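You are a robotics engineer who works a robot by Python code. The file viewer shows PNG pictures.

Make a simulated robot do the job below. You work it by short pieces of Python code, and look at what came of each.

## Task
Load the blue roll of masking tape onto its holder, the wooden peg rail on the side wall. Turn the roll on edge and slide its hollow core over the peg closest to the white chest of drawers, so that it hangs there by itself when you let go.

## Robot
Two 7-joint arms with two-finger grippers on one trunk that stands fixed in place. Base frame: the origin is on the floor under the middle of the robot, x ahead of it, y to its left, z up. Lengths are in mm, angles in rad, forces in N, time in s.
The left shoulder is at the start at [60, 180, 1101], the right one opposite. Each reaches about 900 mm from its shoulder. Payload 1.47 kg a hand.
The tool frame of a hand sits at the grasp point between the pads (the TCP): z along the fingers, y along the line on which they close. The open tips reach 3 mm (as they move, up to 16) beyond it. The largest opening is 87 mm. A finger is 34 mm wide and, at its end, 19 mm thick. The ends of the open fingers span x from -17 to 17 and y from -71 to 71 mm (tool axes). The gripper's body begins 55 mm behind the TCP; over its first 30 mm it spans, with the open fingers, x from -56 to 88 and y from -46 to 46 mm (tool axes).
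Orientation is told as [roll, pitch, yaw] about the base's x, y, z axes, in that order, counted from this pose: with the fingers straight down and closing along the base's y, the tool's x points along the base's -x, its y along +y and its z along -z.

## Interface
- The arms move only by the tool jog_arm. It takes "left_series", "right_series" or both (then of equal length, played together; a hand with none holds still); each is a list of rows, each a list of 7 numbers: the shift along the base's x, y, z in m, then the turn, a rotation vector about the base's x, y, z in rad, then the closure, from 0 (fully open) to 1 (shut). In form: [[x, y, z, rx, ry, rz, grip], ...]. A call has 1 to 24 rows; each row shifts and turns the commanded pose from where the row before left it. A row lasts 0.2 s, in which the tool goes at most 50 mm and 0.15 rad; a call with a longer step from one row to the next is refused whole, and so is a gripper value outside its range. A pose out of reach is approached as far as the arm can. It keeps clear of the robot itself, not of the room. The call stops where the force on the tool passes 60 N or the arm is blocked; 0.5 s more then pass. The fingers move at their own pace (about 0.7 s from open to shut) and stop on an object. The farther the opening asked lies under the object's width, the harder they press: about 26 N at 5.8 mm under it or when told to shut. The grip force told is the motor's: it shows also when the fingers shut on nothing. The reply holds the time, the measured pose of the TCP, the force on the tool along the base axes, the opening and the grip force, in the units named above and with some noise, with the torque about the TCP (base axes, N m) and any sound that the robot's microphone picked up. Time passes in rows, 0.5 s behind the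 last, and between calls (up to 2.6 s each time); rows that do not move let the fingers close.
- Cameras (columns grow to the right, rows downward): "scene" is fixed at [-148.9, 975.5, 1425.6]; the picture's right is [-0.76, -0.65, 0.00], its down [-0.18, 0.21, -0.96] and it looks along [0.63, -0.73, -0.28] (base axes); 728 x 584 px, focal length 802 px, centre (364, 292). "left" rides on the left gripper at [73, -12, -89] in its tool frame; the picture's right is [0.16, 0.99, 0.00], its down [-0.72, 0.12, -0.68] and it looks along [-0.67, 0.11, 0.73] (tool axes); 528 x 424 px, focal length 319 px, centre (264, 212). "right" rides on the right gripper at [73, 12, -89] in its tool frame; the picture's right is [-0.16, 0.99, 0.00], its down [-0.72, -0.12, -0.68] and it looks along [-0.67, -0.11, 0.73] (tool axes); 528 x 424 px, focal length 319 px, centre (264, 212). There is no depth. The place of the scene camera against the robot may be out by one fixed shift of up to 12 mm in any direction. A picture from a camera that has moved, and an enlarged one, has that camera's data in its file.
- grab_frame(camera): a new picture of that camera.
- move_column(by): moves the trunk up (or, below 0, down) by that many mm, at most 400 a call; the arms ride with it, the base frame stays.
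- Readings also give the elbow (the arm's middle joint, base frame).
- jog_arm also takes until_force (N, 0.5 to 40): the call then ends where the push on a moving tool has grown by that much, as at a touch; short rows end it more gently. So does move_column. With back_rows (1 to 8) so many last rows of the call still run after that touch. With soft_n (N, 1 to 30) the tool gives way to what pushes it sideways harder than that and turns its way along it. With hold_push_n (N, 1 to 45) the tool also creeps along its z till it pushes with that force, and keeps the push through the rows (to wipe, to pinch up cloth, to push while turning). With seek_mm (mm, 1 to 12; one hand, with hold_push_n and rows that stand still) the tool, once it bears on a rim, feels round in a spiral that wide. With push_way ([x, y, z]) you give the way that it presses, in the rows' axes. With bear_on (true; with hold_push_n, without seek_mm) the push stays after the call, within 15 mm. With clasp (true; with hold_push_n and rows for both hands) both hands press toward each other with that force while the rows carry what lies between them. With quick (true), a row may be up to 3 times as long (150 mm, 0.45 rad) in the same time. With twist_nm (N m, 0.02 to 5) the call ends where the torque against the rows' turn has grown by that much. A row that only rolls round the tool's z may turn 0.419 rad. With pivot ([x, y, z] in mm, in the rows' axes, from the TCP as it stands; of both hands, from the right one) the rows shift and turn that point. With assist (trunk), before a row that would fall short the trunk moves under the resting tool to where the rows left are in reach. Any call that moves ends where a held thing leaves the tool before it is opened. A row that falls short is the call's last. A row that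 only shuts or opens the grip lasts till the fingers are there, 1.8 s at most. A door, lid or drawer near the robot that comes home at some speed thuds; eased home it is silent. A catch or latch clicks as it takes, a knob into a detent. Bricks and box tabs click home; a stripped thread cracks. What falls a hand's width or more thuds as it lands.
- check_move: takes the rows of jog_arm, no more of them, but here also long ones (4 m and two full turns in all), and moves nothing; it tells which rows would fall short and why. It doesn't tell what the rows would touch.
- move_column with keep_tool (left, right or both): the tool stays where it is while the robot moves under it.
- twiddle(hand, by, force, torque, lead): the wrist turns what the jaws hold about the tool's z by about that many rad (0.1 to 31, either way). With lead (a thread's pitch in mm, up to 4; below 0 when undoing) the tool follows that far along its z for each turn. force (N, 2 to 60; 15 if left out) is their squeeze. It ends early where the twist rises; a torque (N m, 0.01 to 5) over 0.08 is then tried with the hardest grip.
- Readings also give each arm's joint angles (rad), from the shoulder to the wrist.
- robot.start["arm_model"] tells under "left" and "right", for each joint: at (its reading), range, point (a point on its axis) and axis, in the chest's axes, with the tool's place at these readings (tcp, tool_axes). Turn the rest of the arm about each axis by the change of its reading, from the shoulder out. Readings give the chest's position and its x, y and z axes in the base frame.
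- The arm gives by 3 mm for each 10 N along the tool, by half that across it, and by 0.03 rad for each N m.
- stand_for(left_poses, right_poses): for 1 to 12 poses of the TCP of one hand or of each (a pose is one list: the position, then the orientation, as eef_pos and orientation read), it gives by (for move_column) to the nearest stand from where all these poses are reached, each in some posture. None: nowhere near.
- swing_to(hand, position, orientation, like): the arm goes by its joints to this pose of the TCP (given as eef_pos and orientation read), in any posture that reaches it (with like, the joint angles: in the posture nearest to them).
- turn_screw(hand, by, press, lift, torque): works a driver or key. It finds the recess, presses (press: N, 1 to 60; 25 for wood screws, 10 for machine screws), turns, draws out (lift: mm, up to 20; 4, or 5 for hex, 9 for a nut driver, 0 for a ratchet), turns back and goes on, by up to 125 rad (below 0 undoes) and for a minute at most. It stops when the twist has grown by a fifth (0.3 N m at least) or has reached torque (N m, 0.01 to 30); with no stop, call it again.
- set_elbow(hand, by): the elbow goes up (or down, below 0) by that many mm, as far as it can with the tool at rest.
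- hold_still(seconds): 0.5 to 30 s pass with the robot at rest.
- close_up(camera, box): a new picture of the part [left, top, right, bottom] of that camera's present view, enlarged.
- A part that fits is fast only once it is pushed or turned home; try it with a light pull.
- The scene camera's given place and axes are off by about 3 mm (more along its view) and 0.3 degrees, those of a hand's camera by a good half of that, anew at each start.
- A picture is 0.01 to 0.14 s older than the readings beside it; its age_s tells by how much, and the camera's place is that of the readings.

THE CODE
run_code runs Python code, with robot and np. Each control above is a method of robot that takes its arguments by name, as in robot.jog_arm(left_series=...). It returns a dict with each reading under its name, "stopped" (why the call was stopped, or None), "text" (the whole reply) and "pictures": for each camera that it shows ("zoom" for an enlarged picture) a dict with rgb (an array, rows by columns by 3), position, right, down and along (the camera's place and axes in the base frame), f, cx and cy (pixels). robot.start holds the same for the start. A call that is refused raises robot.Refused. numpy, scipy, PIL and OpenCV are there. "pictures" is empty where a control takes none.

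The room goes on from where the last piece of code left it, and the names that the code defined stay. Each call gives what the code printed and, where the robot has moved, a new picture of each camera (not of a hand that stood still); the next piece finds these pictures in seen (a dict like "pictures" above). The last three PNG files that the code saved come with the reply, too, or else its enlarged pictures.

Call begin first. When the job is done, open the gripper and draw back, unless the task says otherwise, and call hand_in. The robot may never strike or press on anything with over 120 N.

Request:
begin()

```text
The code runs in /workdir/runs/start0.
t: 0.0
left_eef_pos: [450.9, 306.9, 1210.8]
left_orientation: [0.001, 0.0, 0.001]
left_wrist_force: [0.4, -0.3, -0.2]
left_ft_torque: [0.01, 0.01, 0.04]
left_gripper_width: 86.9
left_finger_force: 0.1
left_joint angles: [0.077, 0.052, 0.038, 1.733, -0.361, 1.358, 0.04]
left_elbow: [118.1, 306.9, 1437.0]
right_eef_pos: [428.9, -176.9, 1210.1]
right_orientation: [-0.001, -0.001, 0.0]
right_wrist_force: [0.2, 0.4, -0.5]
right_ft_torque: [0.0, -0.01, -0.01]
right_gripper_width: 86.7
right_finger_force: 0.1
right_joint angles: [-0.171, 0.051, 0.11, 1.868, -0.351, 1.34, 0.384]
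right_elbow: [113.9, -288.0, 1448.7]
trunk travel left (down, up): [-100.0, 130.0]
chest position: [29.7, 0.7, 1100.6]
chest axes: [[1.0, 0.0004, 0.0], [-0.0004, 1.0, 0.0], [0.0, 0.0, 1.0]]
at 0 s; pictures: scene, right, left
```

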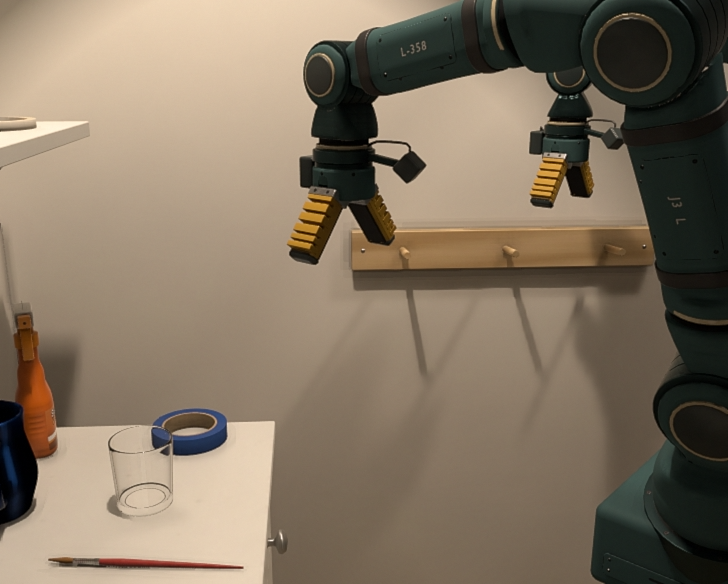

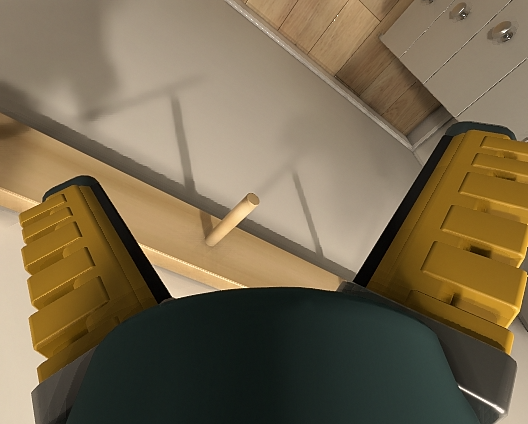

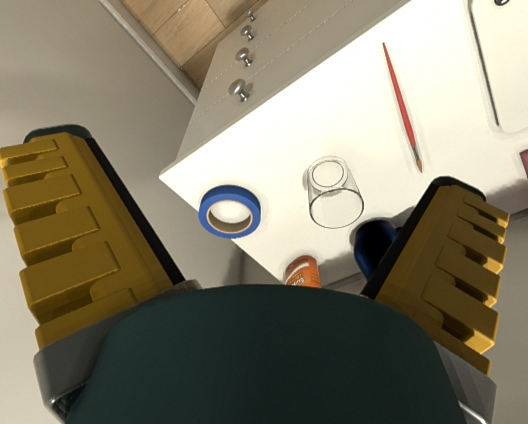

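```python
import json
print(robot.start.keys())
for k,v in robot.start['pictures'].items():
    print(k,{a:b for a,b in v.items() if a!='rgb'})
print(robot.start['arm_model'])
print(robot.start['text'])
from PIL import Image
def save(p,name):
    Image.fromarray(np.asarray(p['rgb']).astype('uint8')).save(name)
Z={}
r=robot.close_up(camera='scene',box=[100,380,290,530]); Z['tape']=r['pictures']['zoom']; save(Z['tape'],'z1.png')
print({a:b for a,b in Z['tape'].items() if a!='rgb'})
r=robot.close_up(camera='scene',box=[335,190,535,340]); Z['peg']=r['pictures']['zoom']; save(Z['peg'],'z2.png')
r=robot.close_up(camera='left',box=[150,140,320,276]); Z['tapeL']=r['pictures']['zoom']; save(Z['tapeL'],'z3.png')
```

```text
dict_keys(['stopped', 'text', 't', 'left_eef_pos', 'left_orientation', 'left_wrist_force', 'left_ft_torque', 'left_gripper_width', 'left_finger_force', 'left_joint angles', 'left_elbow', 'right_eef_pos', 'right_orientation', 'right_wrist_force', 'right_ft_torque', 'right_gripper_width', 'right_finger_force', 'right_joint angles', 'right_elbow', 'trunk travel left (down, up)', 'chest position', 'chest axes', 'pictures', 'arm_model'])
scene {'position': array([-148.9,  975.5, 1425.6]), 'right': array([-0.756 , -0.6546,  0.    ]), 'down': array([-0.1838,  0.2123, -0.9598]), 'along': array([ 0.6282, -0.7256, -0.2808]), 'f': 802.3, 'cx': 364.0, 'cy': 292.0, 'age_s': 0.129}
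right {'position': array([ 358.8, -166.5, 1299.3]), 'right': array([ 1.571e-01,  9.876e-01, -7.000e-04]), 'down': array([ 0.7237, -0.1146,  0.6806]), 'along': array([ 0.6721, -0.1075, -0.7327]), 'f': 318.8, 'cx': 264.0, 'cy': 212.0, 'age_s': 0.121}
left {'position': array([ 379.7,  295.2, 1300.5]), 'right': array([-0.1592,  0.9873,  0.0011]), 'down': array([0.7227, 0.1158, 0.6813]), 'along': array([ 0.6725,  0.1093, -0.7319]), 'f': 318.8, 'cx': 264.0, 'cy': 212.0, 'age_s': 0.106}
{'left': {'at': [0.07627, 0.05166, 0.03857, 1.73224, -0.36059, 1.35717, 0.03997], 'range': [[-2.25147, 2.25147], [-1.46608, 2.05949], [-2.56563, 2.56563], [0.03491, 2.56563], [-2.86234, 2.86234], [-2.00713, 2.00713], [-3.00197, 3.00197]], 'point': [[30.0, 122.9, -155.6], [30.0, 179.7, 0.0], [35.6, 217.5, 102.3], [86.2, 306.3, 338.7], [199.1, 315.2, 350.3], [422.3, 306.4, 302.1], [422.4, 306.4, 232.1]], 'axis': [[0.0, 0.3429, 0.9394], [-0.0761, 0.9366, -0.3419], [-0.0515, -0.3461, -0.9368], [-0.0377, 0.938, -0.3445], [-0.9767, 0.0383, 0.2112], [0.0393, 0.9992, 0.0004], [-0.0008, -0.0004, 1.0]], 'slides': [False, False, False, False, False, False, False], 'tcp': [422.5, 306.5, 109.7], 'tool_axes': [[-1.0, -0.0007, -0.0008], [-0.0007, 1.0, 0.0004], [0.0008, 0.0004, -1.0]]}, 'right': {'at': [-0.17174, 0.05027, 0.11048, 1.86785, -0.35081, 1.33954, 0.3831], 'range': [[-2.25147, 2.25147], [-1.46608, 2.05949], [-2.56563, 2.56563], [0.03491, 2.56563], [-2.86234, 2.86234], [-2.00713, 2.00713], [-3.00197, 3.00197]], 'point': [[30.0, -122.9, -155.6], [30.0, -179.7, 0.0], [35.4, -216.2, 102.8], [84.0, -291.0, 344.4], [193.4, -260.7, 354.1], [399.6, -177.5, 301.7], [399.6, -177.5, 231.7]], 'axis': [[0.0, 0.3429, -0.9394], [-0.171, 0.9255, 0.3379], [0.0495, -0.3344, 0.9411], [-0.2785, 0.9003, 0.3345], [0.9027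, 0.3643, -0.2291], [-0.3743, 0.9273, 0.0001], [0.0, 0.0001, -1.0]], 'slides': [False, False, False, False, False, False, False], 'tcp': [399.6, -177.5, 109.3], 'tool_axes': [[-1.0, -0.0004, 0.0], [-0.0004, 1.0, 0.0001], [0.0, 0.0001, -1.0]]}}
t: 0.0
left_eef_pos: [450.9, 306.9, 1210.8]
left_orientation: [0.001, 0.0, 0.001]
left_wrist_force: [0.4, -0.3, -0.2]
left_ft_torque: [0.01, 0.01, 0.04]
left_gripper_width: 86.9
left_finger_force: 0.1
left_joint angles: [0.077, 0.052, 0.038, 1.733, -0.361, 1.358, 0.04]
left_elbow: [118.1, 306.9, 1437.0]
right_eef_pos: [428.9, -176.9, 1210.1]
right_orientation: [-0.001, -0.001, 0.0]
right_wrist_force: [0.2, 0.4, -0.5]
right_ft_torque: [0.0, -0.01, -0.01]
right_gripper_width: 86.7
right_finger_force: 0.1
right_joint angles: [-0.171, 0.051, 0.11, 1.868, -0.351, 1.34, 0.384]
right_elbow: [113.9, -288.0, 1448.7]
trunk travel left (down, up): [-100.0, 130.0]
chest position: [29.7, 0.7, 1100.6]
chest axes: [[1.0, 0.0004, 0.0], [-0.0004, 1.0, 0.0], [0.0, 0.0, 1.0]]
{'position': array([-148.9,  975.5, 1425.6]), 'right': array([-0.756 , -0.6546,  0.    ]), 'down': array([-0.1838,  0.2123, -0.9598]), 'along': array([ 0.6282, -0.7256, -0.2808]), 'f': 3073.9, 'cx': 1011.5, 'cy': -332.5, 'age_s': 0.129}
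at 0 s; pictures: z1.png, z2.png, z3.png
```

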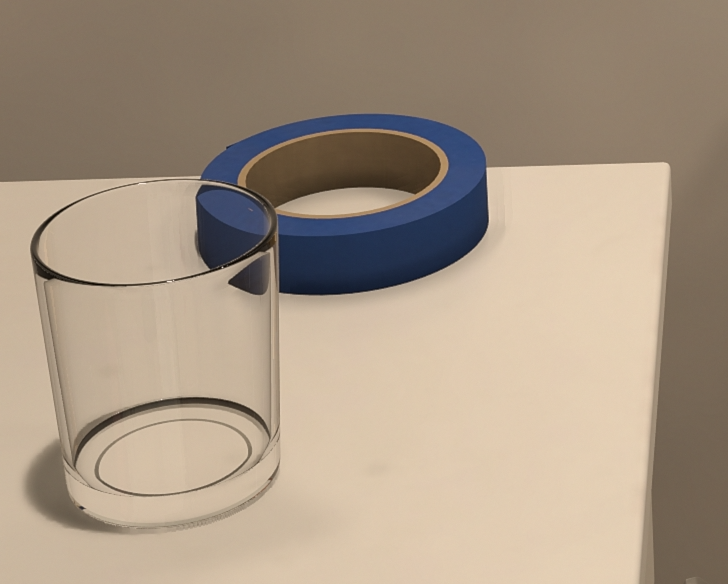

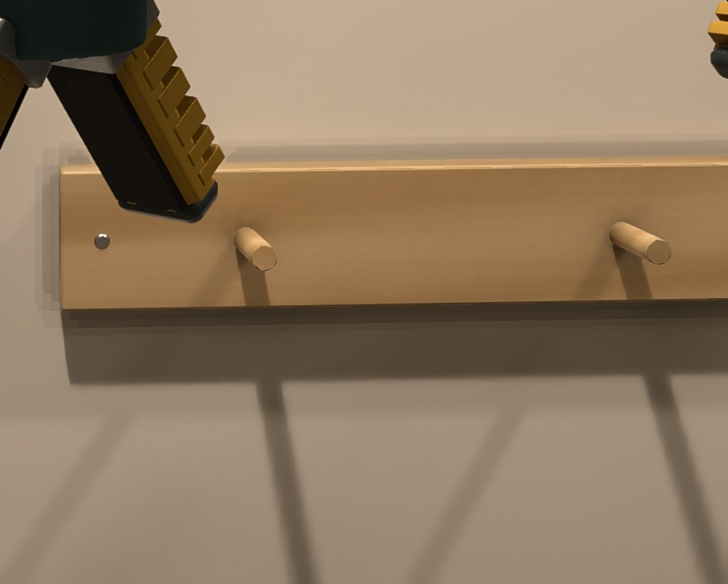

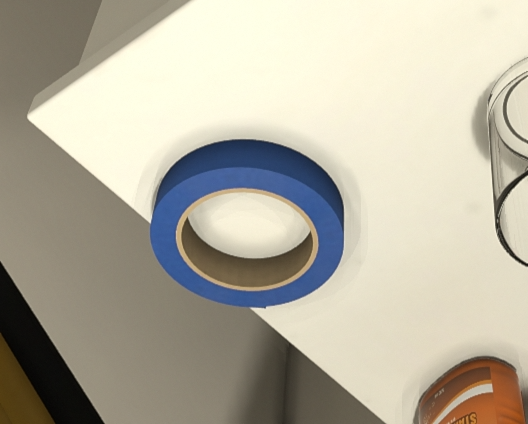

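```python
def ray(p,u,v):
    d=np.array(p['along'])+np.array(p['right'])*(u-p['cx'])/p['f']+np.array(p['down'])*(v-p['cy'])/p['f']
    return np.array(p['position'],float),d/np.linalg.norm(d)
def tri(*rs):
    A=np.zeros((3,3));b=np.zeros(3)
    for o,d in rs:
        M=np.eye(3)-np.outer(d,d);A+=M;b+=M@o
    x=np.linalg.solve(A,b)
    return x.round(1),[round(float(np.linalg.norm(np.cross(x-o,d))),1) for o,d in rs]
def proj(p,X):
    d=np.array(X,float)-p['position'];z=d@p['along']
    return np.array([p['cx']+p['f']*(d@p['right'])/z,p['cy']+p['f']*(d@p['down'])/z])
def onz(p,u,v,z):
    o,d=ray(p,u,v);return o+d*(z-o[2])/d[2]
S=robot.start['pictures']
print('tape top centre',tri(ray(Z['tape'],343,174),ray(Z['tapeL'],247,239)))
print('corner',tri(ray(Z['tape'],669,164),ray(Z['tapeL'],28,118)))
print('glass top',tri(ray(Z['tape'],154,232),ray(S['left'],336,208)))
for nm,(u,v) in dict(p1=(264,258),p2=(658,252)).items():
    print(nm,'tip',tri(ray(Z['peg'],u,v),ray(S['right'],253,199)))
for nm,(u,v) in dict(p1=(245,238),p2=(620,233)).items():
    print(nm,'base',tri(ray(Z['peg'],u,v),ray(S['right'],212,241)))
r=robot.close_up(camera='right',box=[160,140,330,276]); Z['pegR']=r['pictures']['zoom']; save(Z['pegR'],'z1.png')
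r=robot.close_up(camera='scene',box=[0,100,364,584]);  save(r['pictures']['zoom'],'z2.png')
```

```text
tape top centre (array([788.5, 298.8, 882.9]), [2.9, 2.9])
corner (array([737.4, 170.5, 858. ]), [1.9, 1.9])
glass top (array([680.3, 453.8, 951.2]), [3.7, 3.7])
p1 tip (array([ 672.3, -191. , 1034.2]), [76.6, 76.6])
p2 tip (array([ 526. , -201.7, 1102.4]), [1.7, 1.7])
p1 base (array([ 758.6, -275.6, 1014.6]), [72.6, 72.6])
p2 base (array([ 577. , -251.4, 1095.2]), [1.0, 1.0])
at 0 s; pictures: z1.png, z2.png
```

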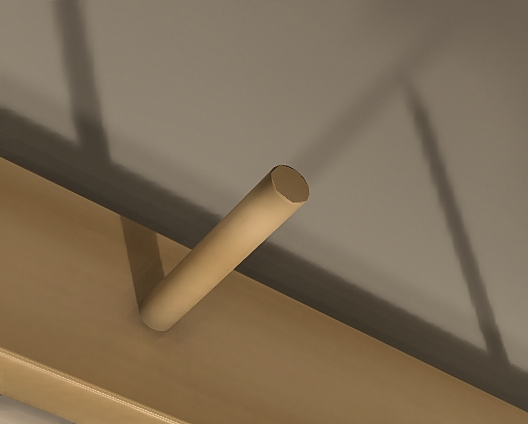

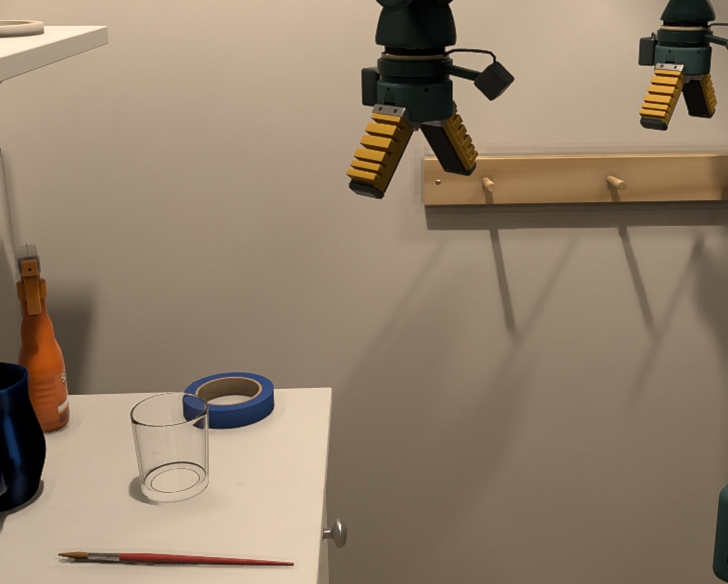

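```python
from scipy.spatial.transform import Rotation as Rot
from scipy.optimize import least_squares
import cv2
np.set_printoptions(precision=3,suppress=True)
R0=np.diag([-1.,1,-1])
def o2R(o): return Rot.from_euler('xyz',o).as_matrix()@R0
def R2o(R): return Rot.from_matrix(R@R0).as_euler('xyz')
last=robot.start
G={'left':0.,'right':0.}
def pose(h): return np.array(last[h+'_eef_pos'],float),o2R(last[h+'_orientation'])
def upd(r):
    global last
    last={**last,**{k:v for k,v in r.items()}}
    return r
def rows_to(h,p,R=None,g=None,step=30,astep=0.1,frm=None):
    p0,Rc=frm if frm is not None else pose(h)
    if R is None:R=Rc
    if g is None:g=G[h]
    d=np.array(p,float)-p0; rv=Rot.from_matrix(R@Rc.T).as_rotvec()
    n=int(max(1,np.ceil(np.linalg.norm(d)/step),np.ceil(np.linalg.norm(rv)/astep)))
    return [[*map(float,d/n/1000),*map(float,rv/n),float(g)] for i in range(n)]
def show(h,r=None):
    r=r or last
    print(h,'pos',r[h+'_eef_pos'],'ori',r[h+'_orientation'],'F',r[h+'_wrist_force'],'T',r[h+'_ft_torque'],'w',r[h+'_gripper_width'],'ff',r[h+'_finger_force'],'elbow',r[h+'_elbow'],'q',r[h+'_joint angles'],'stopped',r['stopped'])
def go(h,p,R=None,g=None,step=30,astep=0.1,**kw):
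    rows=rows_to(h,p,R,g,step,astep)
    if g is not None:G[h]=g
    for i in range(0,len(rows),24):
        r=upd(robot.jog_arm(**{h+'_series':rows[i:i+24]},**kw))
        if r['stopped']:print(r['text']);break
    show(h);return r
def chk(h,poses):
    rows=[];frm=pose(h)
    for p,R in poses:
        rows+=rows_to(h,p,R,step=1e4,astep=10,frm=frm);frm=(np.array(p,float),R)
    r=robot.check_move(**{h+'_series':rows});print(r['text']);return r
# wall plane estimate
t2,_=tri(ray(Z['peg'],658,252),ray(Z['pegR'],290,184));b2,_=tri(ray(Z['peg'],621,233),ray(Z['pegR'],157,316))
print(t2,b2,np.linalg.norm(t2-b2))
print('peg1 base',onz(Z['peg'],246,239,b2[2]),'tip',onz(Z['peg'],264,258,t2[2]))
for uv in [(150,236),(343,238),(247,167),(247,307),(181,238),(314,242),(247,192),(247,287)]:
    print(uv,onz(Z['tapeL'],*uv,883))
for o,p in [([0,0,np.pi/2],[741,292,875]),([0,0,-np.pi/2],[741,292,875]),([0,-0.26,0.1],[790,252,875]),([0,-0.35,0.1],[790,252,875]),([0,-0.15,-0.6],[762,260,875])]:
    print(o,p,robot.stand_for(left_poses=[p+o])['text'])
```

```text
[ 525.8 -201.3 1102.5] [ 577.6 -253.1 1094.9] 73.649439916404
peg1 base [ 711.764 -123.734 1094.9  ] tip [ 661.885  -73.824 1102.5  ]
(150, 236) [791.224 241.671 883.   ]
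(343, 238) [775.044 352.879 883.   ]
(247, 167) [730.267 292.928 883.   ]
(247, 307) [843.464 302.727 883.   ]
(181, 238) [789.991 259.556 883.   ]
(314, 242) [780.936 336.597 883.   ]
(247, 192) [748.361 294.494 883.   ]
(247, 287) [825.355 301.16  883.   ]
[0, 0, 1.5707963267948966] [741, 292, 875] by: None
[0, 0, -1.5707963267948966] [741, 292, 875] by: None
[0, -0.26, 0.1] [790, 252, 875] by: None
[0, -0.35, 0.1] [790, 252, 875] by: None
[0, -0.15, -0.6] [762, 260, 875] by: None
at 0 s; pictures: scene
```

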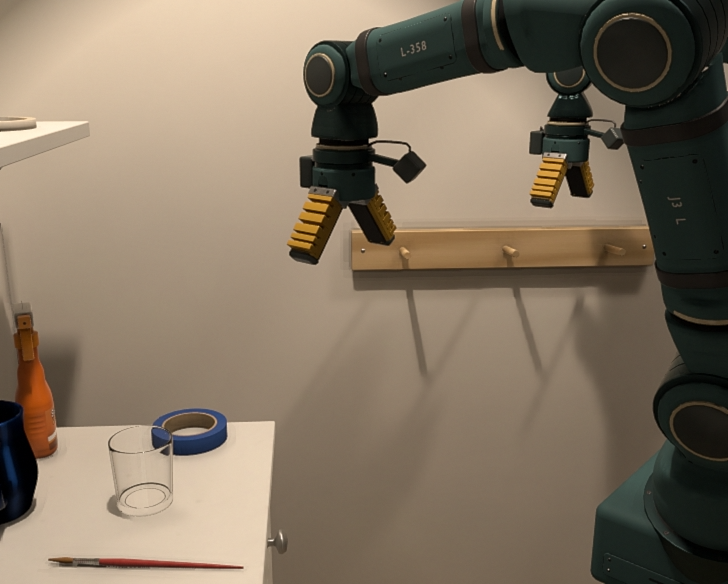

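```python
for o,p in [([0,-0.35,0.1],[790,252,875]),([0,-0.5,0.1],[790,252,875]),([0,-0.7,0.1],[790,252,875]),([0,0,np.pi/2],[741,292,875])]:
    print(o,p,robot.stand_for(left_poses=[p+o])['text'])
    chk('left',[(p,o2R(o))])
```

```text
[0, -0.35, 0.1] [790, 252, 875] by: None
every row is in reach
[0, -0.5, 0.1] [790, 252, 875] by: 0.0
every row is in reach
[0, -0.7, 0.1] [790, 252, 875] by: 0.0
every row is in reach
[0, 0, 1.5707963267948966] [741, 292, 875] by: None
every row is in reach
at 0 s; pictures: scene
```

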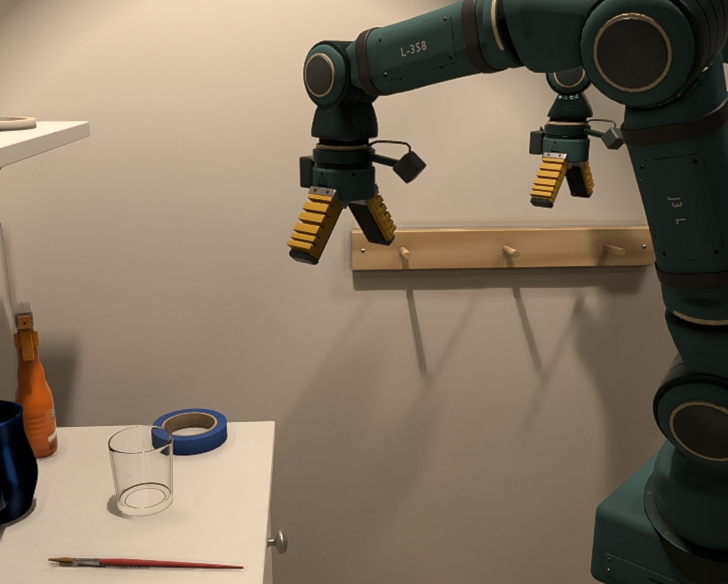

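```python
r=go('left',[640,290,1040],o2R([0,0,0]))
V1=r['pictures']['left']
print(proj(V1,[788,298,883]))
r=go('right',[429,-177,1230],o2R([0,-0.4,0.45]))
VR1=r['pictures']['right']
print(proj(VR1,[662,-74,1102]),proj(VR1,[712,-124,1095]))
```

```text
left pos [641.5, 288.6, 1038.6] ori [0.001, 0.002, 0.001] F [0.1, -0.5, -0.5] T [0.05, -0.05, 0.02] w 86.9 ff 0.0 elbow [318.0, 291.8, 1334.6] q [0.103, 0.689, 0.007, 1.285, -0.386, 1.162, 0.058] stopped None
Traceback (most recent call last):
  File "code5", line 3, in <module>
    V1=r['pictures']['left']
       ~~~~~~~~~~~~~^^^^^^^^
KeyError: 'left'
at 2 s; pictures: scene, left
```

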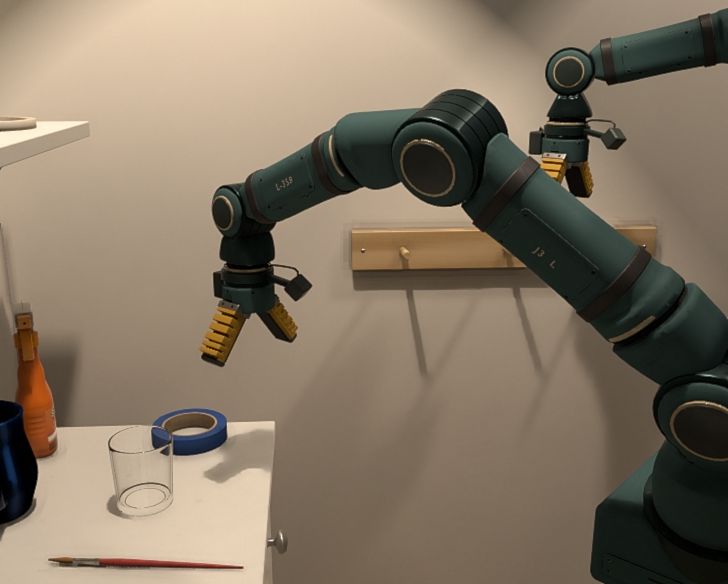

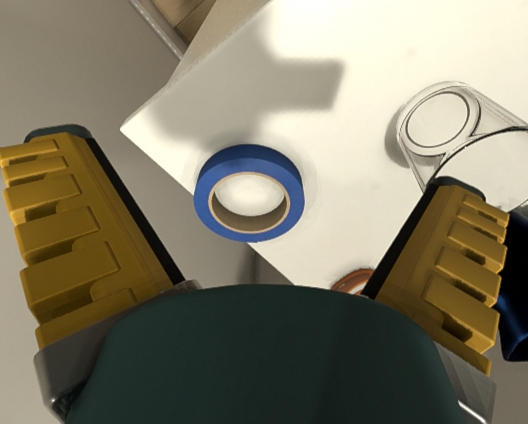

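```python
V1=seen['left']
Z['t1']=robot.close_up(camera='left',box=[180,136,320,248])['pictures']['zoom'];save(Z['t1'],'z1.png')
print(proj(V1,[788,298,883]))
r=go('right',[429,-177,1230],o2R([0,-0.4,0.45]))
VR1=robot.grab_frame(camera='right')['pictures']['right']
a=proj(VR1,[662,-74,1102]);b=proj(VR1,[712,-124,1095]);print(a,b)
c=(a+b)/2
Z['p1']=robot.close_up(camera='right',box=[int(c[0]-66),int(c[1]-53),int(c[0]+66),int(c[1]+53)])['pictures']['zoom'];save(Z['p1'],'z2.png')
```

```text
[250.163 206.487]
right pos [429.5, -176.7, 1229.5] ori [-0.001, -0.4, 0.451] F [-0.2, -0.2, 0.5] T [0.04, 0.01, -0.02] w 86.7 ff 0.2 elbow [41.0, -307.1, 1445.1] q [-0.176, -0.155, 0.063, 2.037, -0.281, 0.962, -0.147] stopped None
[281.632 195.857] [233.657 204.926]
at 4 s; pictures: scene, right, z1.png, z2.png
```

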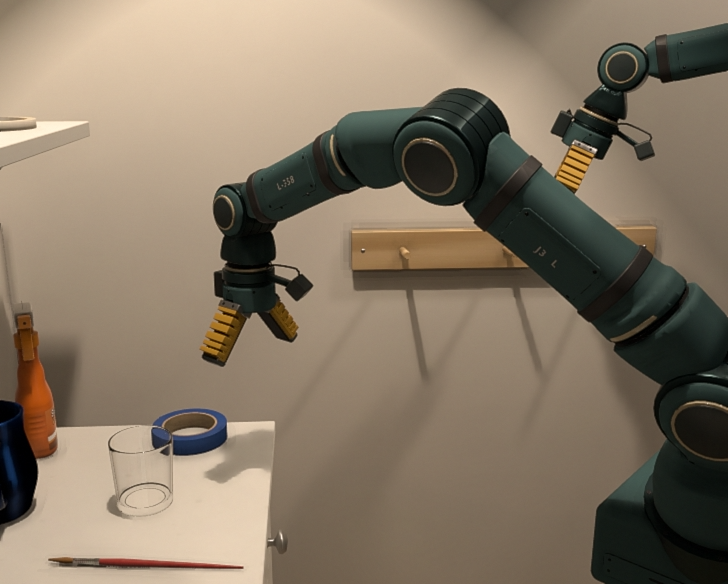

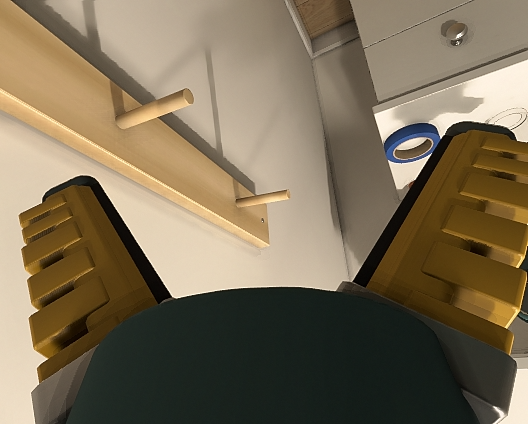

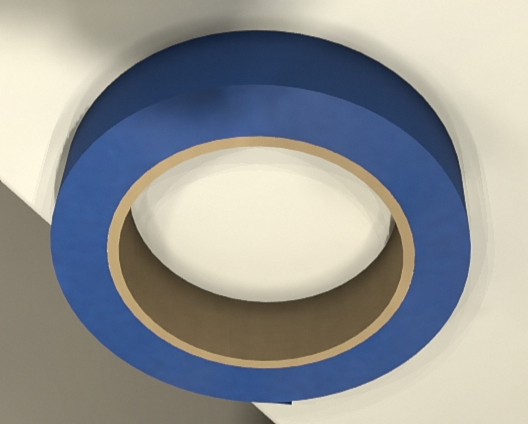

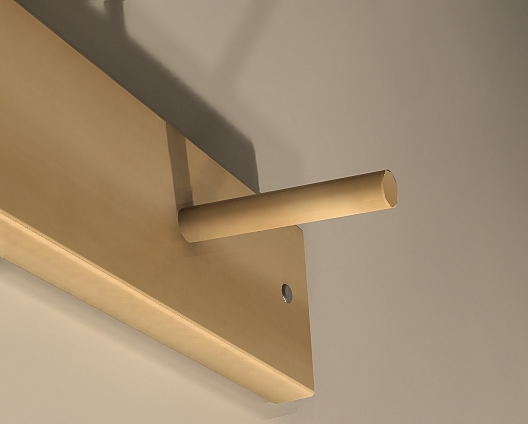

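```python
Z['tR']=robot.close_up(camera='right',box=[372,110,452,174])['pictures']['zoom'];save(Z['tR'],'z2.png')
print('tip',tri(ray(Z['peg'],264,258),ray(Z['p1'],390,189)),'base',tri(ray(Z['peg'],246,239),ray(Z['p1'],187,225)))
print('peg2 tip',tri(ray(Z['pegR'],290,184),ray(VR1,188.5,96)))
def bluemask(p):
    im=np.asarray(p['rgb']).astype(int)
    return ((im[...,2]-im[...,0])>15).astype('uint8')
def hole(p):
    m=bluemask(p);cs,h=cv2.findContours(m,cv2.RETR_CCOMP,cv2.CHAIN_APPROX_NONE)
    hs=[c for c,hh in zip(cs,h[0]) if hh[3]>=0]
    return max(hs,key=cv2.contourArea)[:,0,:].astype(float)+0.5
def fitz(views):
    def res(x):
        out=[]
        for p,c in views:
            P=np.array([onz(p,u,v,x[2]) for u,v in c[::8]])
            out+=list(np.hypot(P[:,0]-x[0],P[:,1]-x[1])-x[3])
        return out
    s=least_squares(res,[788,298,883,41],loss='soft_l1');return s.x,np.std(s.fun)
H={k:hole(Z[k]) for k in ['tape','tapeL','t1','tR']}
for ks in [('tapeL','t1'),('tape','t1'),('tR','t1'),('tape','tapeL','t1','tR')]:
    print(ks,fitz([(Z[k],H[k]) for k in ks]))
print('corner',tri(ray(Z['tapeL'],28,118),ray(V1,120.5,129),ray(VR1,374,111)))
def overlay(p,curves,name):
    im=np.ascontiguousarray(np.asarray(p['rgb']).astype('uint8')).copy()
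    for C in curves:
        for X in C:
            u,v=proj(p,X)
            if abs(u)<3000 and abs(v)<3000: cv2.circle(im,(int(round(u-.5)),int(round(v-.5))),1,(255,0,0),-1)
    Image.fromarray(im).save(name)
def circ(c,r,n=(0,0,1),N=60):
    n=np.array(n,float);n/=np.linalg.norm(n);a=np.cross(n,[0.3,0.5,0.8]);a/=np.linalg.norm(a);b=np.cross(n,a)
    return [np.array(c)+r*(a*np.cos(t)+b*np.sin(t)) for t in np.linspace(0,2*np.pi,N,endpoint=False)]
x,_=fitz([(Z[k],H[k]) for k in ('tapeL','t1','tR')]);print(x)
c=x[:3]
overlay(Z['t1'],[circ(c,38),circ(c,56),circ(c-[0,0,24],56),circ(c-[0,0,24],38)],'z1.png')
```

```text
tip (array([ 656.1,  -67.2, 1103.5]), [1.2, 1.2]) base (array([ 707.8, -119.3, 1095.3]), [1.1, 1.1])
peg2 tip (array([ 524.7, -201.4, 1099.9]), [1.1, 1.1])
('tapeL', 't1') (array([787.416, 297.314, 882.334,  42.318]), np.float64(0.4363248531319156))
('tape', 't1') (array([808.748, 298.977, 858.117,  46.506]), np.float64(0.1614115806904898))
('tR', 't1') (array([781.351, 296.538, 888.901,  41.418]), np.float64(0.32339641171908984))
('tape', 'tapeL', 't1', 'tR') (array([781.793, 297.079, 888.453,  41.537]), np.float64(2.72308313214218))
corner (array([733.3, 168.9, 855.9]), [3.0, 1.6, 4.0])
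[781.728 297.024 888.518  41.519]
at 4 s; pictures: z2.png, z1.png
```

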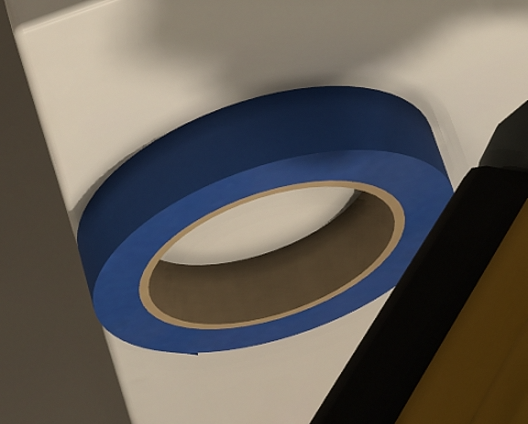

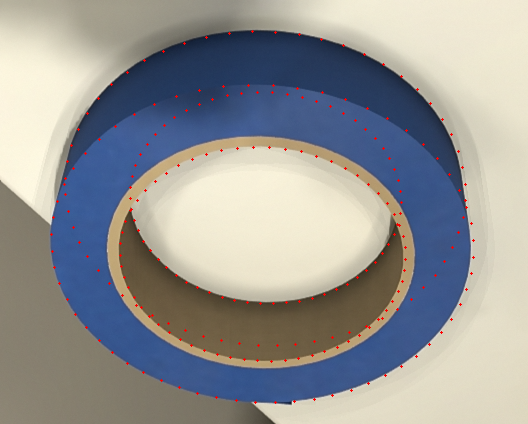

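```python
yaw=np.radians(99)
Rg=o2R([0,0,yaw])
tip=np.array([656,-67,1102.]);base=np.array([707.8,-119.3,1094.5])
a=(base-tip)/np.linalg.norm(base-tip);print(a)
up=np.array([0,0,1.]);up2=up-a*(a@up);up2/=np.linalg.norm(up2)
Rf=np.column_stack([np.cross(-up2,a),-up2,a]);print(Rf,R2o(Rf))
pf=tip+45*a-(47+20)*up2
chk('left',[([700,285,1000],Rg),([738,290,950],Rg),([738,290,875],Rg),([738,290,960],Rg),([640,250,1030],Rg),(pf-130*a,Rf),(pf,Rf),(pf-130*a,Rf)])
r=go('left',[690,285,1030],Rg,g=0.4)
r=go('left',[730,289,965],Rg)
```

```text
[ 0.7   -0.707 -0.101]
[[-0.71  -0.071  0.7  ]
 [-0.704  0.072 -0.707]
 [-0.    -0.995 -0.101]] [-1.469 -0.     0.781]
every row is in reach
left pos [690.0, 285.5, 1031.7] ori [0.001, -0.002, 1.723] F [-0.3, 0.4, -0.7] T [0.04, -0.01, 0.0] w 53.0 ff 4.1 elbow [364.6, 241.1, 1294.8] q [-0.072, 0.881, -0.349, 0.993, -0.084, 1.248, 1.6] stopped None
left pos [730.0, 290.3, 963.4] ori [0.003, -0.001, 1.732] F [-0.5, 0.3, 1.1] T [0.02, 0.03, 0.0] w 53.0 ff 4.3 elbow [401.5, 239.3, 1219.0] q [0.014, 1.108, -0.332, 0.724, -0.052, 1.278, 1.588] stopped None
at 9 s; pictures: scene, left
```

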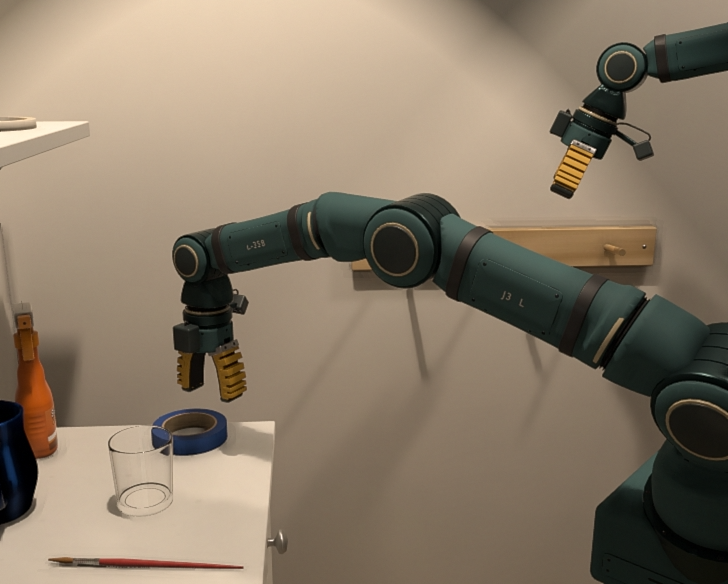

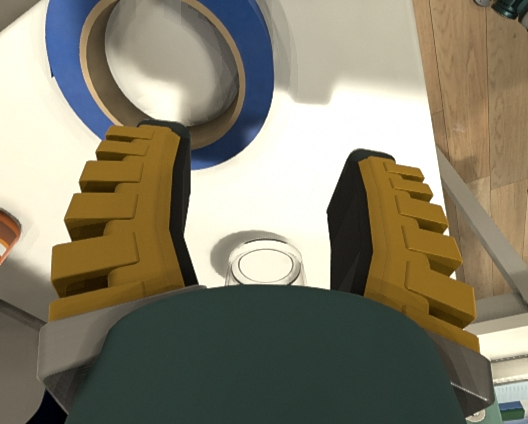

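```python
V2=seen['left']
Z['t2']=robot.close_up(camera='left',box=[30,0,290,208])['pictures']['zoom']
p=Z['t2'];im=np.asarray(p['rgb']).astype(int);m=bluemask(p)
cs,_=cv2.findContours(m,cv2.RETR_LIST,cv2.CHAIN_APPROX_NONE)
pts=np.vstack([c[:,0,:] for c in cs if len(c)>200]).astype(float)+.5
P=np.array([onz(p,u,v,885) for u,v in pts]);rr=np.hypot(P[:,0]-785,P[:,1]-297)
sel=(rr>37)&(rr<47)&(pts[:,1]>4)&(pts[:,1]<235)
H['t2']=pts[sel]
for ks in [('t2','t1'),('t2','tapeL'),('t2','t1','tapeL')]:
    print(ks,fitz([(Z[k],H[k]) for k in ks]))
x,_=fitz([(Z[k],H[k]) for k in ('t2','t1','tapeL')]);c=x[:3];s=x[3]/41.5
overlay(p,[circ(c,38*s),circ(c,56*s),circ(c-[0,0,24],56*s),circ(c-[0,0,24],38*s)],'z1.png')
```

```text
('t2', 't1') (array([779.862, 296.238, 890.608,  40.851]), np.float64(0.22628283116778478))
('t2', 'tapeL') (array([779.856, 297.428, 890.1  ,  41.266]), np.float64(0.6268636501756044))
('t2', 't1', 'tapeL') (array([779.949, 296.616, 890.401,  40.995]), np.float64(0.5830184612801814))
at 9 s; pictures: z1.png
```

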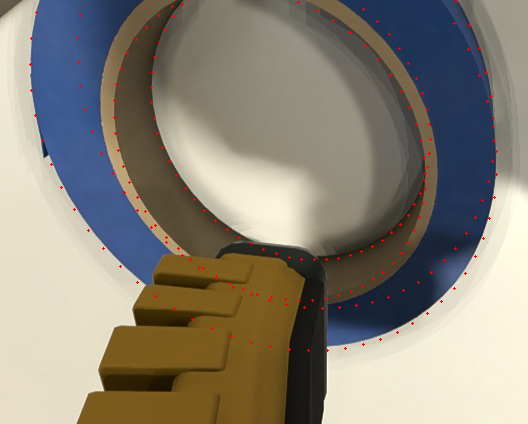

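```python
C=np.array([780,296.5,890.3])
gp=C+44.5*np.array([np.cos(np.radians(189)),np.sin(np.radians(189)),0]);print(gp)
r=go('left',[gp[0],gp[1],918],Rg,g=0.48,step=12)
r=upd(robot.hold_still(seconds=0.5));show('left')
V3=robot.grab_frame(camera='left')['pictures']['left']
overlay(V3,[circ(C,37.5),circ(C,55.3),circ(C-[0,0,24],55.3),circ(C-[0,0,24],37.5)],'z1.png')
save(robot.close_up(camera='scene',box=[130,350,280,470])['pictures']['zoom'],'z2.png')
```

```text
[736.048 289.539 890.3  ]
left pos [735.6, 289.1, 919.2] ori [-0.003, 0.008, 1.724] F [-0.2, -0.6, 0.4] T [0.0, 0.0, 0.0] w 46.5 ff 4.0 elbow [410.1, 242.1, 1188.2] q [0.047, 1.19, -0.323, 0.679, -0.044, 1.23, 1.576] stopped None
left pos [736.2, 289.4, 919.3] ori [-0.001, 0.005, 1.725] F [0.2, -0.3, -0.4] T [-0.03, 0.0, 0.04] w 46.5 ff 4.1 elbow [409.3, 239.6, 1188.2] q [0.045, 1.189, -0.323, 0.682, -0.044, 1.229, 1.576] stopped None
at 11 s; pictures: scene, left, z1.png, z2.png
```

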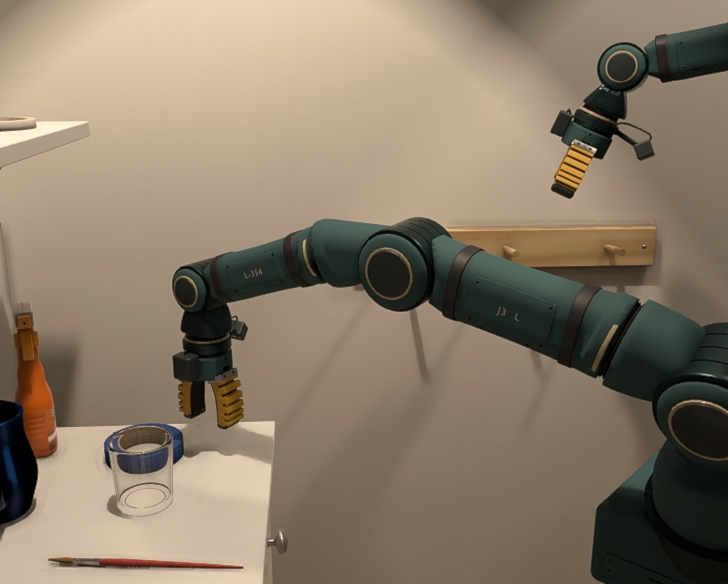

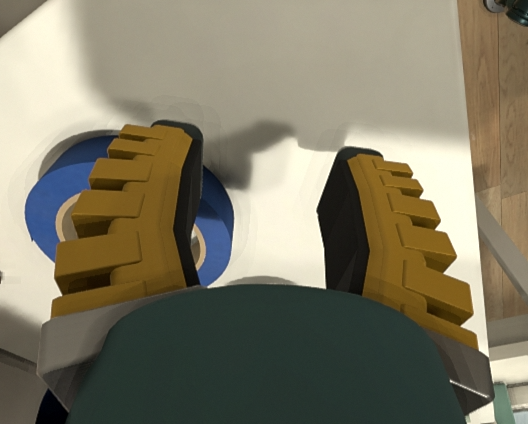

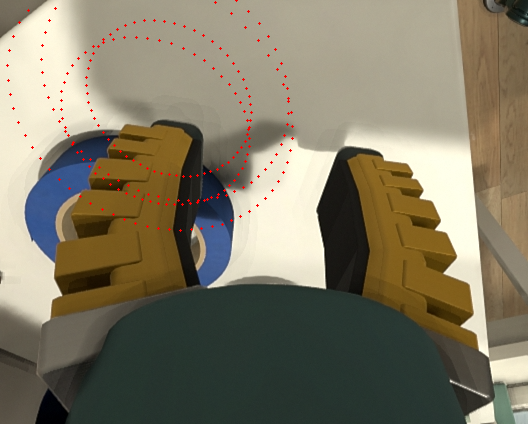

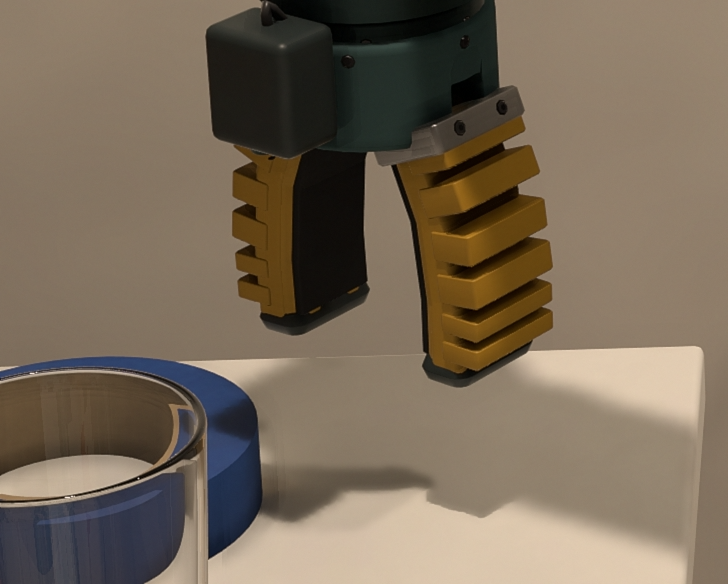

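```python
print(last['text'])
print('now at',onz(seen['scene'],144,435,890)-onz(S['scene'],189.5,425,890))
r=go('left',[736,300,985],Rg,step=20)
print(r['text'])
V4=robot.grab_frame(camera='left')['pictures']['left']
Z['s2']=robot.close_up(camera='scene',box=[70,380,260,530])['pictures']['zoom'];save(Z['s2'],'z1.png')
VR2=robot.grab_frame(camera='right')['pictures']['right'];save(VR2,'z2.png')
```

```text
t: 10.8
left_eef_pos: [736.2, 289.4, 919.3]
left_orientation: [-0.001, 0.005, 1.725]
left_wrist_force: [0.2, -0.3, -0.4]
left_mean force: [-0.13, 0.05, -0.15]
left_ft_torque: [-0.03, 0.0, 0.04]
left_gripper_width: 46.5
left_finger_force: 4.1
left_joint angles: [0.045, 1.189, -0.323, 0.682, -0.044, 1.229, 1.576]
left_elbow: [409.3, 239.6, 1188.2]
right_eef_pos: [429.6, -176.7, 1229.6]
right_orientation: [0.0, -0.398, 0.448]
right_wrist_force: [0.1, -0.3, -0.1]
right_mean force: [-0.12, 0.06, 0.05]
right_ft_torque: [0.02, 0.0, 0.03]
right_gripper_width: 86.7
right_finger_force: 0.1
right_joint angles: [-0.176, -0.155, 0.065, 2.035, -0.281, 0.963, -0.145]
right_elbow: [41.5, -307.6, 1445.7]
trunk travel left (down, up): [-100.0, 130.0]
chest position: [29.7, 0.7, 1100.6]
chest axes: [[1.0, 0.0, 0.0], [0.0, 1.0, 0.0], [0.0, 0.0, 1.0]]
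now at [23.536 64.804  0.   ]
left pos [735.5, 299.9, 983.6] ori [-0.007, -0.001, 1.729] F [0.8, 0.0, 0.4] T [0.0, 0.02, 0.0] w 46.5 ff 4.0 elbow [404.5, 243.5, 1213.3] q [0.03, 1.126, -0.332, 0.62, -0.049, 1.353, 1.569] stopped None
t: 11.9
left_eef_pos: [735.5, 299.9, 983.6]
left_orientation: [-0.007, -0.001, 1.729]
left_wrist_force: [0.8, 0.0, 0.4]
left_ft_torque: [0.0, 0.02, 0.0]
left_gripper_width: 46.5
left_finger_force: 4.0
left_joint angles: [0.03, 1.126, -0.332, 0.62, -0.049, 1.353, 1.569]
left_elbow: [404.5, 243.5, 1213.3]
right_eef_pos: [429.4, -176.7, 1229.6]
right_orientation: [0.0, -0.398, 0.448]
right_wrist_force: [0.5, -0.8, 0.4]
right_ft_torque: [0.02, -0.01, 0.02]
right_gripper_width: 86.7
right_finger_force: 0.2
right_joint angles: [-0.176, -0.155, 0.065, 2.035, -0.281, 0.963, -0.145]
right_elbow: [41.2, -305.2, 1443.5]
left joints allow a turn about the tool's z of: [4.712, -1.571]
trunk travel left (down, up): [-100.0, 130.0]
chest position: [29.6, 0.6, 1100.6]
chest axes: [[1.0, 0.0, 0.0001], [0.0, 1.0, 0.0001], [-0.0001, -0.0001, 1.0]]
at 12 s; pictures: scene, left, z1.png, z2.png
```

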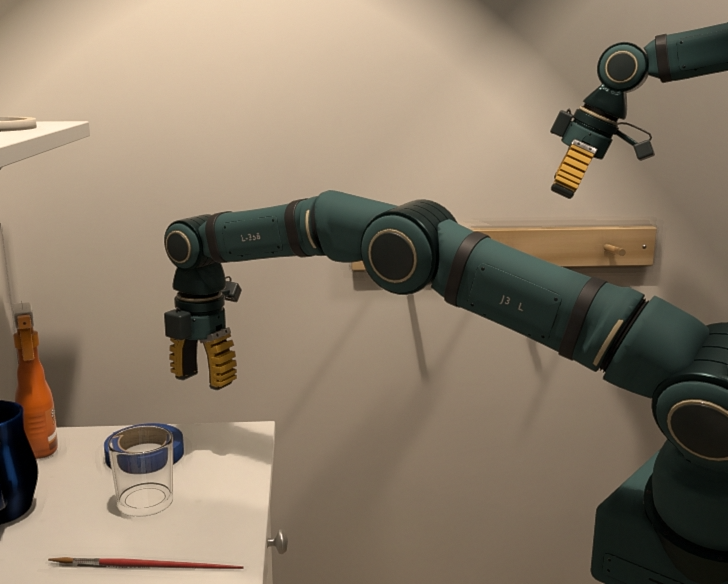

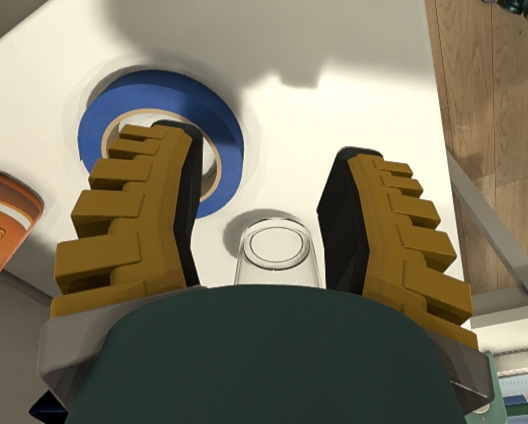

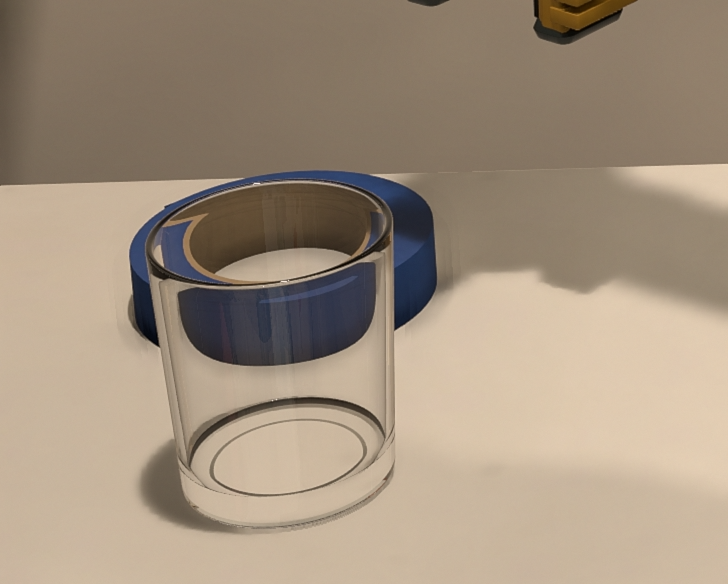

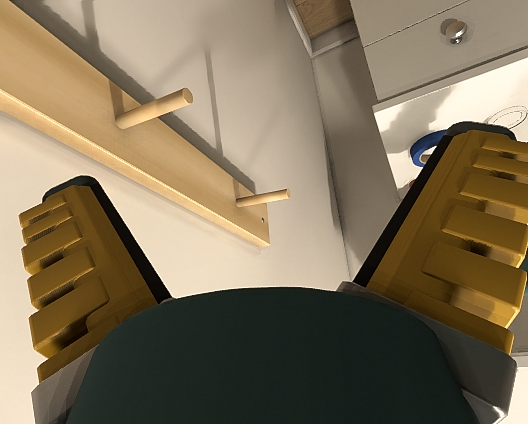

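```python
r=go('left',[690,310,1035],Rg,step=20)
r=go('left',[660,330,1040],o2R([0,-0.1,0.25]),g=0.0)
r=upd(robot.hold_still(seconds=0.5))
V5=robot.grab_frame(camera='left')['pictures']['left']
u,v=proj(V5,[803,361,890]);print(u,v)
Z['t3']=robot.close_up(camera='left',box=[int(u-80),int(v-70),int(u+80),int(v+58)])['pictures']['zoom']
H['t3']=hole(Z['t3'])
def fitxy(p,c,z=890.3):
    P=np.array([onz(p,u,v,z) for u,v in c[::4]])
    s=least_squares(lambda x:np.hypot(P[:,0]-x[0],P[:,1]-x[1])-x[2],[*P[:,:2].mean(0),41],loss='soft_l1');return s.x,np.std(s.fun)
x,e=fitxy(Z['t3'],H['t3']);print(x,e)
C=np.array([x[0],x[1],890.3])
cur=[circ(C,37.5),circ(C,55.3),circ(C-[0,0,24],55.3),circ(C-[0,0,24],37.5)]
overlay(Z['t3'],cur,'z1.png');overlay(V4,cur,'z2.png')
```

```text
left pos [690.1, 309.5, 1033.9] ori [0.005, -0.004, 1.728] F [0.2, -0.1, 0.0] T [0.0, -0.02, 0.0] w 46.5 ff 4.1 elbow [364.3, 248.5, 1290.5] q [-0.04, 0.881, -0.36, 0.962, -0.077, 1.271, 1.566] stopped None
left pos [660.4, 330.4, 1041.5] ori [-0.001, -0.096, 0.251] F [-0.3, -0.2, 0.3] T [-0.05, -0.02, 0.01] w 87.1 ff 0.0 elbow [317.7, 299.7, 1331.2] q [0.124, 0.691, -0.058, 1.239, -0.358, 1.077, 0.218] stopped None
236.94564919106196 188.3779597487608
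[783.465 373.392  40.633] 0.11960632877862189
at 17 s; pictures: scene, left, z1.png, z2.png
```

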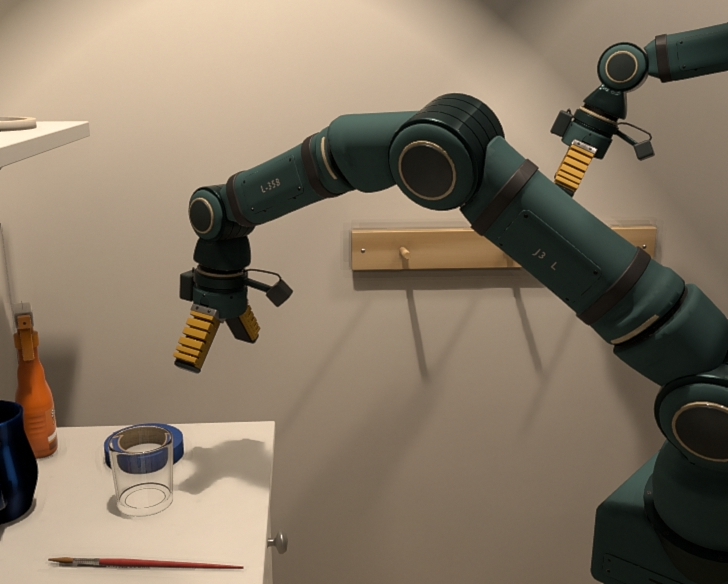

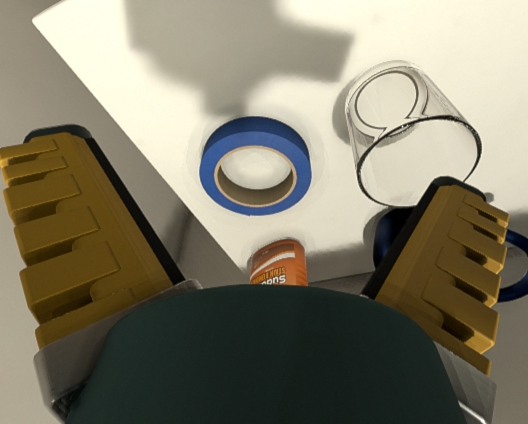

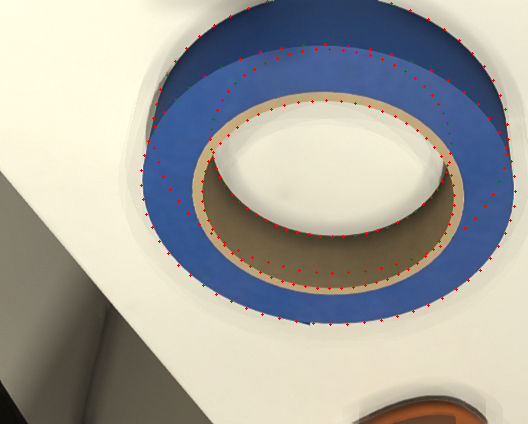

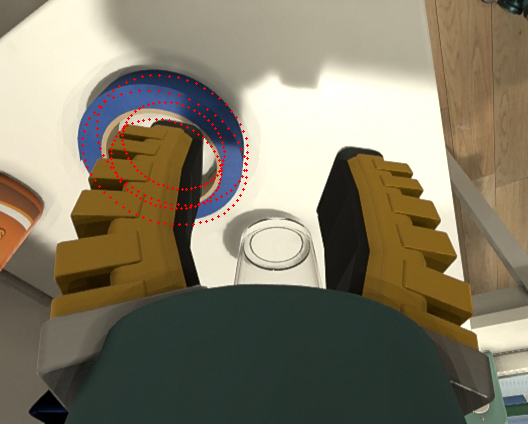

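```python
print('glass top',tri(ray(V5,419,160),ray(S['left'],336,208),ray(Z['tape'],154,232)))
print('glass bottom',tri(ray(V5,387,99),ray(V4,275,245),ray(V1,437,119)))
for uv in [(357,172),(481,148),(425,116),(400,206)]:print(onz(V5,*uv,957))
az=np.radians(218)
def Rgrasp(az,lean,dirn=np.radians(14)):
    ax=np.array([np.sin(dirn),-np.cos(dirn),0])
    return Rot.from_rotvec(ax*lean).as_matrix()@o2R([0,0,az-np.pi/2])
Rg=Rgrasp(az,np.radians(7.5));print(Rg,R2o(Rg))
gp=C+45.5*np.array([np.cos(az),np.sin(az),0]);print(gp)
w=gp-192*Rg[:,2];print(w,np.linalg.norm(w-[59.7,180,1100.6]))
chk('left',[([700,320,1030],Rg),(gp-70*Rg[:,2],Rg),(gp-[0,0,5],Rg),(gp+[0,0,60],Rg),([640,250,1030],Rg),(pf-130*a,Rf),(pf,Rf),(pf-130*a,Rf)])
```

```text
glass top (array([675.9, 453.3, 950.9]), [6.3, 1.8, 6.8])
glass bottom (array([674.2, 451.4, 863.4]), [1.9, 1.6, 1.0])
[691.249 412.671 957.   ]
[642.804 471.516 957.   ]
[639.748 422.844 957.   ]
[706.039 462.475 957.   ]
[[ 0.612 -0.78   0.127]
 [-0.789 -0.614  0.032]
 [ 0.053 -0.119 -0.991]] [-0.12   0.053  2.231]
[747.61  345.379 890.3  ]
[ 723.293  339.317 1080.657] 682.7413358841397
every row is in reach
at 17 s; pictures: scene
```

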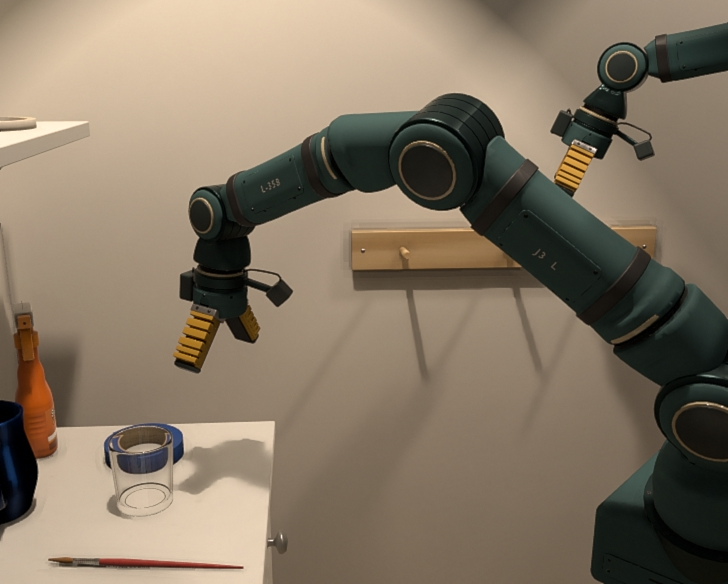

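```python
r=go('left',[700,315,1030],Rg,g=0.48)
r=go('left',gp-75*Rg[:,2],Rg,step=20)
r=go('left',gp-30*Rg[:,2],Rg,step=12)
r=upd(robot.hold_still(seconds=0.5));show('left')
V6=robot.grab_frame(camera='left')['pictures']['left']
overlay(V6,cur,'z1.png')
save(robot.close_up(camera='scene',box=[80,340,260,500])['pictures']['zoom'],'z2.png')
```

```text
left pos [699.8, 316.5, 1028.9] ori [-0.126, 0.052, 2.227] F [-0.5, -0.1, 0.2] T [0.0, 0.02, 0.0] w 46.3 ff 4.1 elbow [356.0, 239.8, 1308.2] q [-0.105, 0.85, -0.48, 1.073, 0.007, 1.066, 2.016] stopped None
left pos [738.1, 342.0, 965.1] ori [-0.118, 0.05, 2.236] F [0.1, -0.2, -0.2] T [0.01, 0.01, 0.02] w 46.3 ff 4.0 elbow [393.0, 255.1, 1230.6] q [0.028, 1.065, -0.449, 0.794, 0.051, 1.112, 1.984] stopped None
left pos [744.0, 344.8, 920.9] ori [-0.12, 0.06, 2.227] F [-0.1, -0.3, 0.2] T [0.06, 0.01, 0.01] w 46.3 ff 4.2 elbow [405.2, 257.4, 1198.0] q [0.07, 1.145, -0.433, 0.75, 0.065, 1.065, 1.967] stopped None
left pos [743.9, 344.6, 921.3] ori [-0.12, 0.06, 2.227] F [-0.1, -0.2, -0.1] T [0.0, -0.01, 0.02] w 46.3 ff 4.0 elbow [405.2, 257.4, 1198.0] q [0.07, 1.143, -0.433, 0.75, 0.065, 1.063, 1.967] stopped None
at 25 s; pictures: scene, left, z1.png, z2.png
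```

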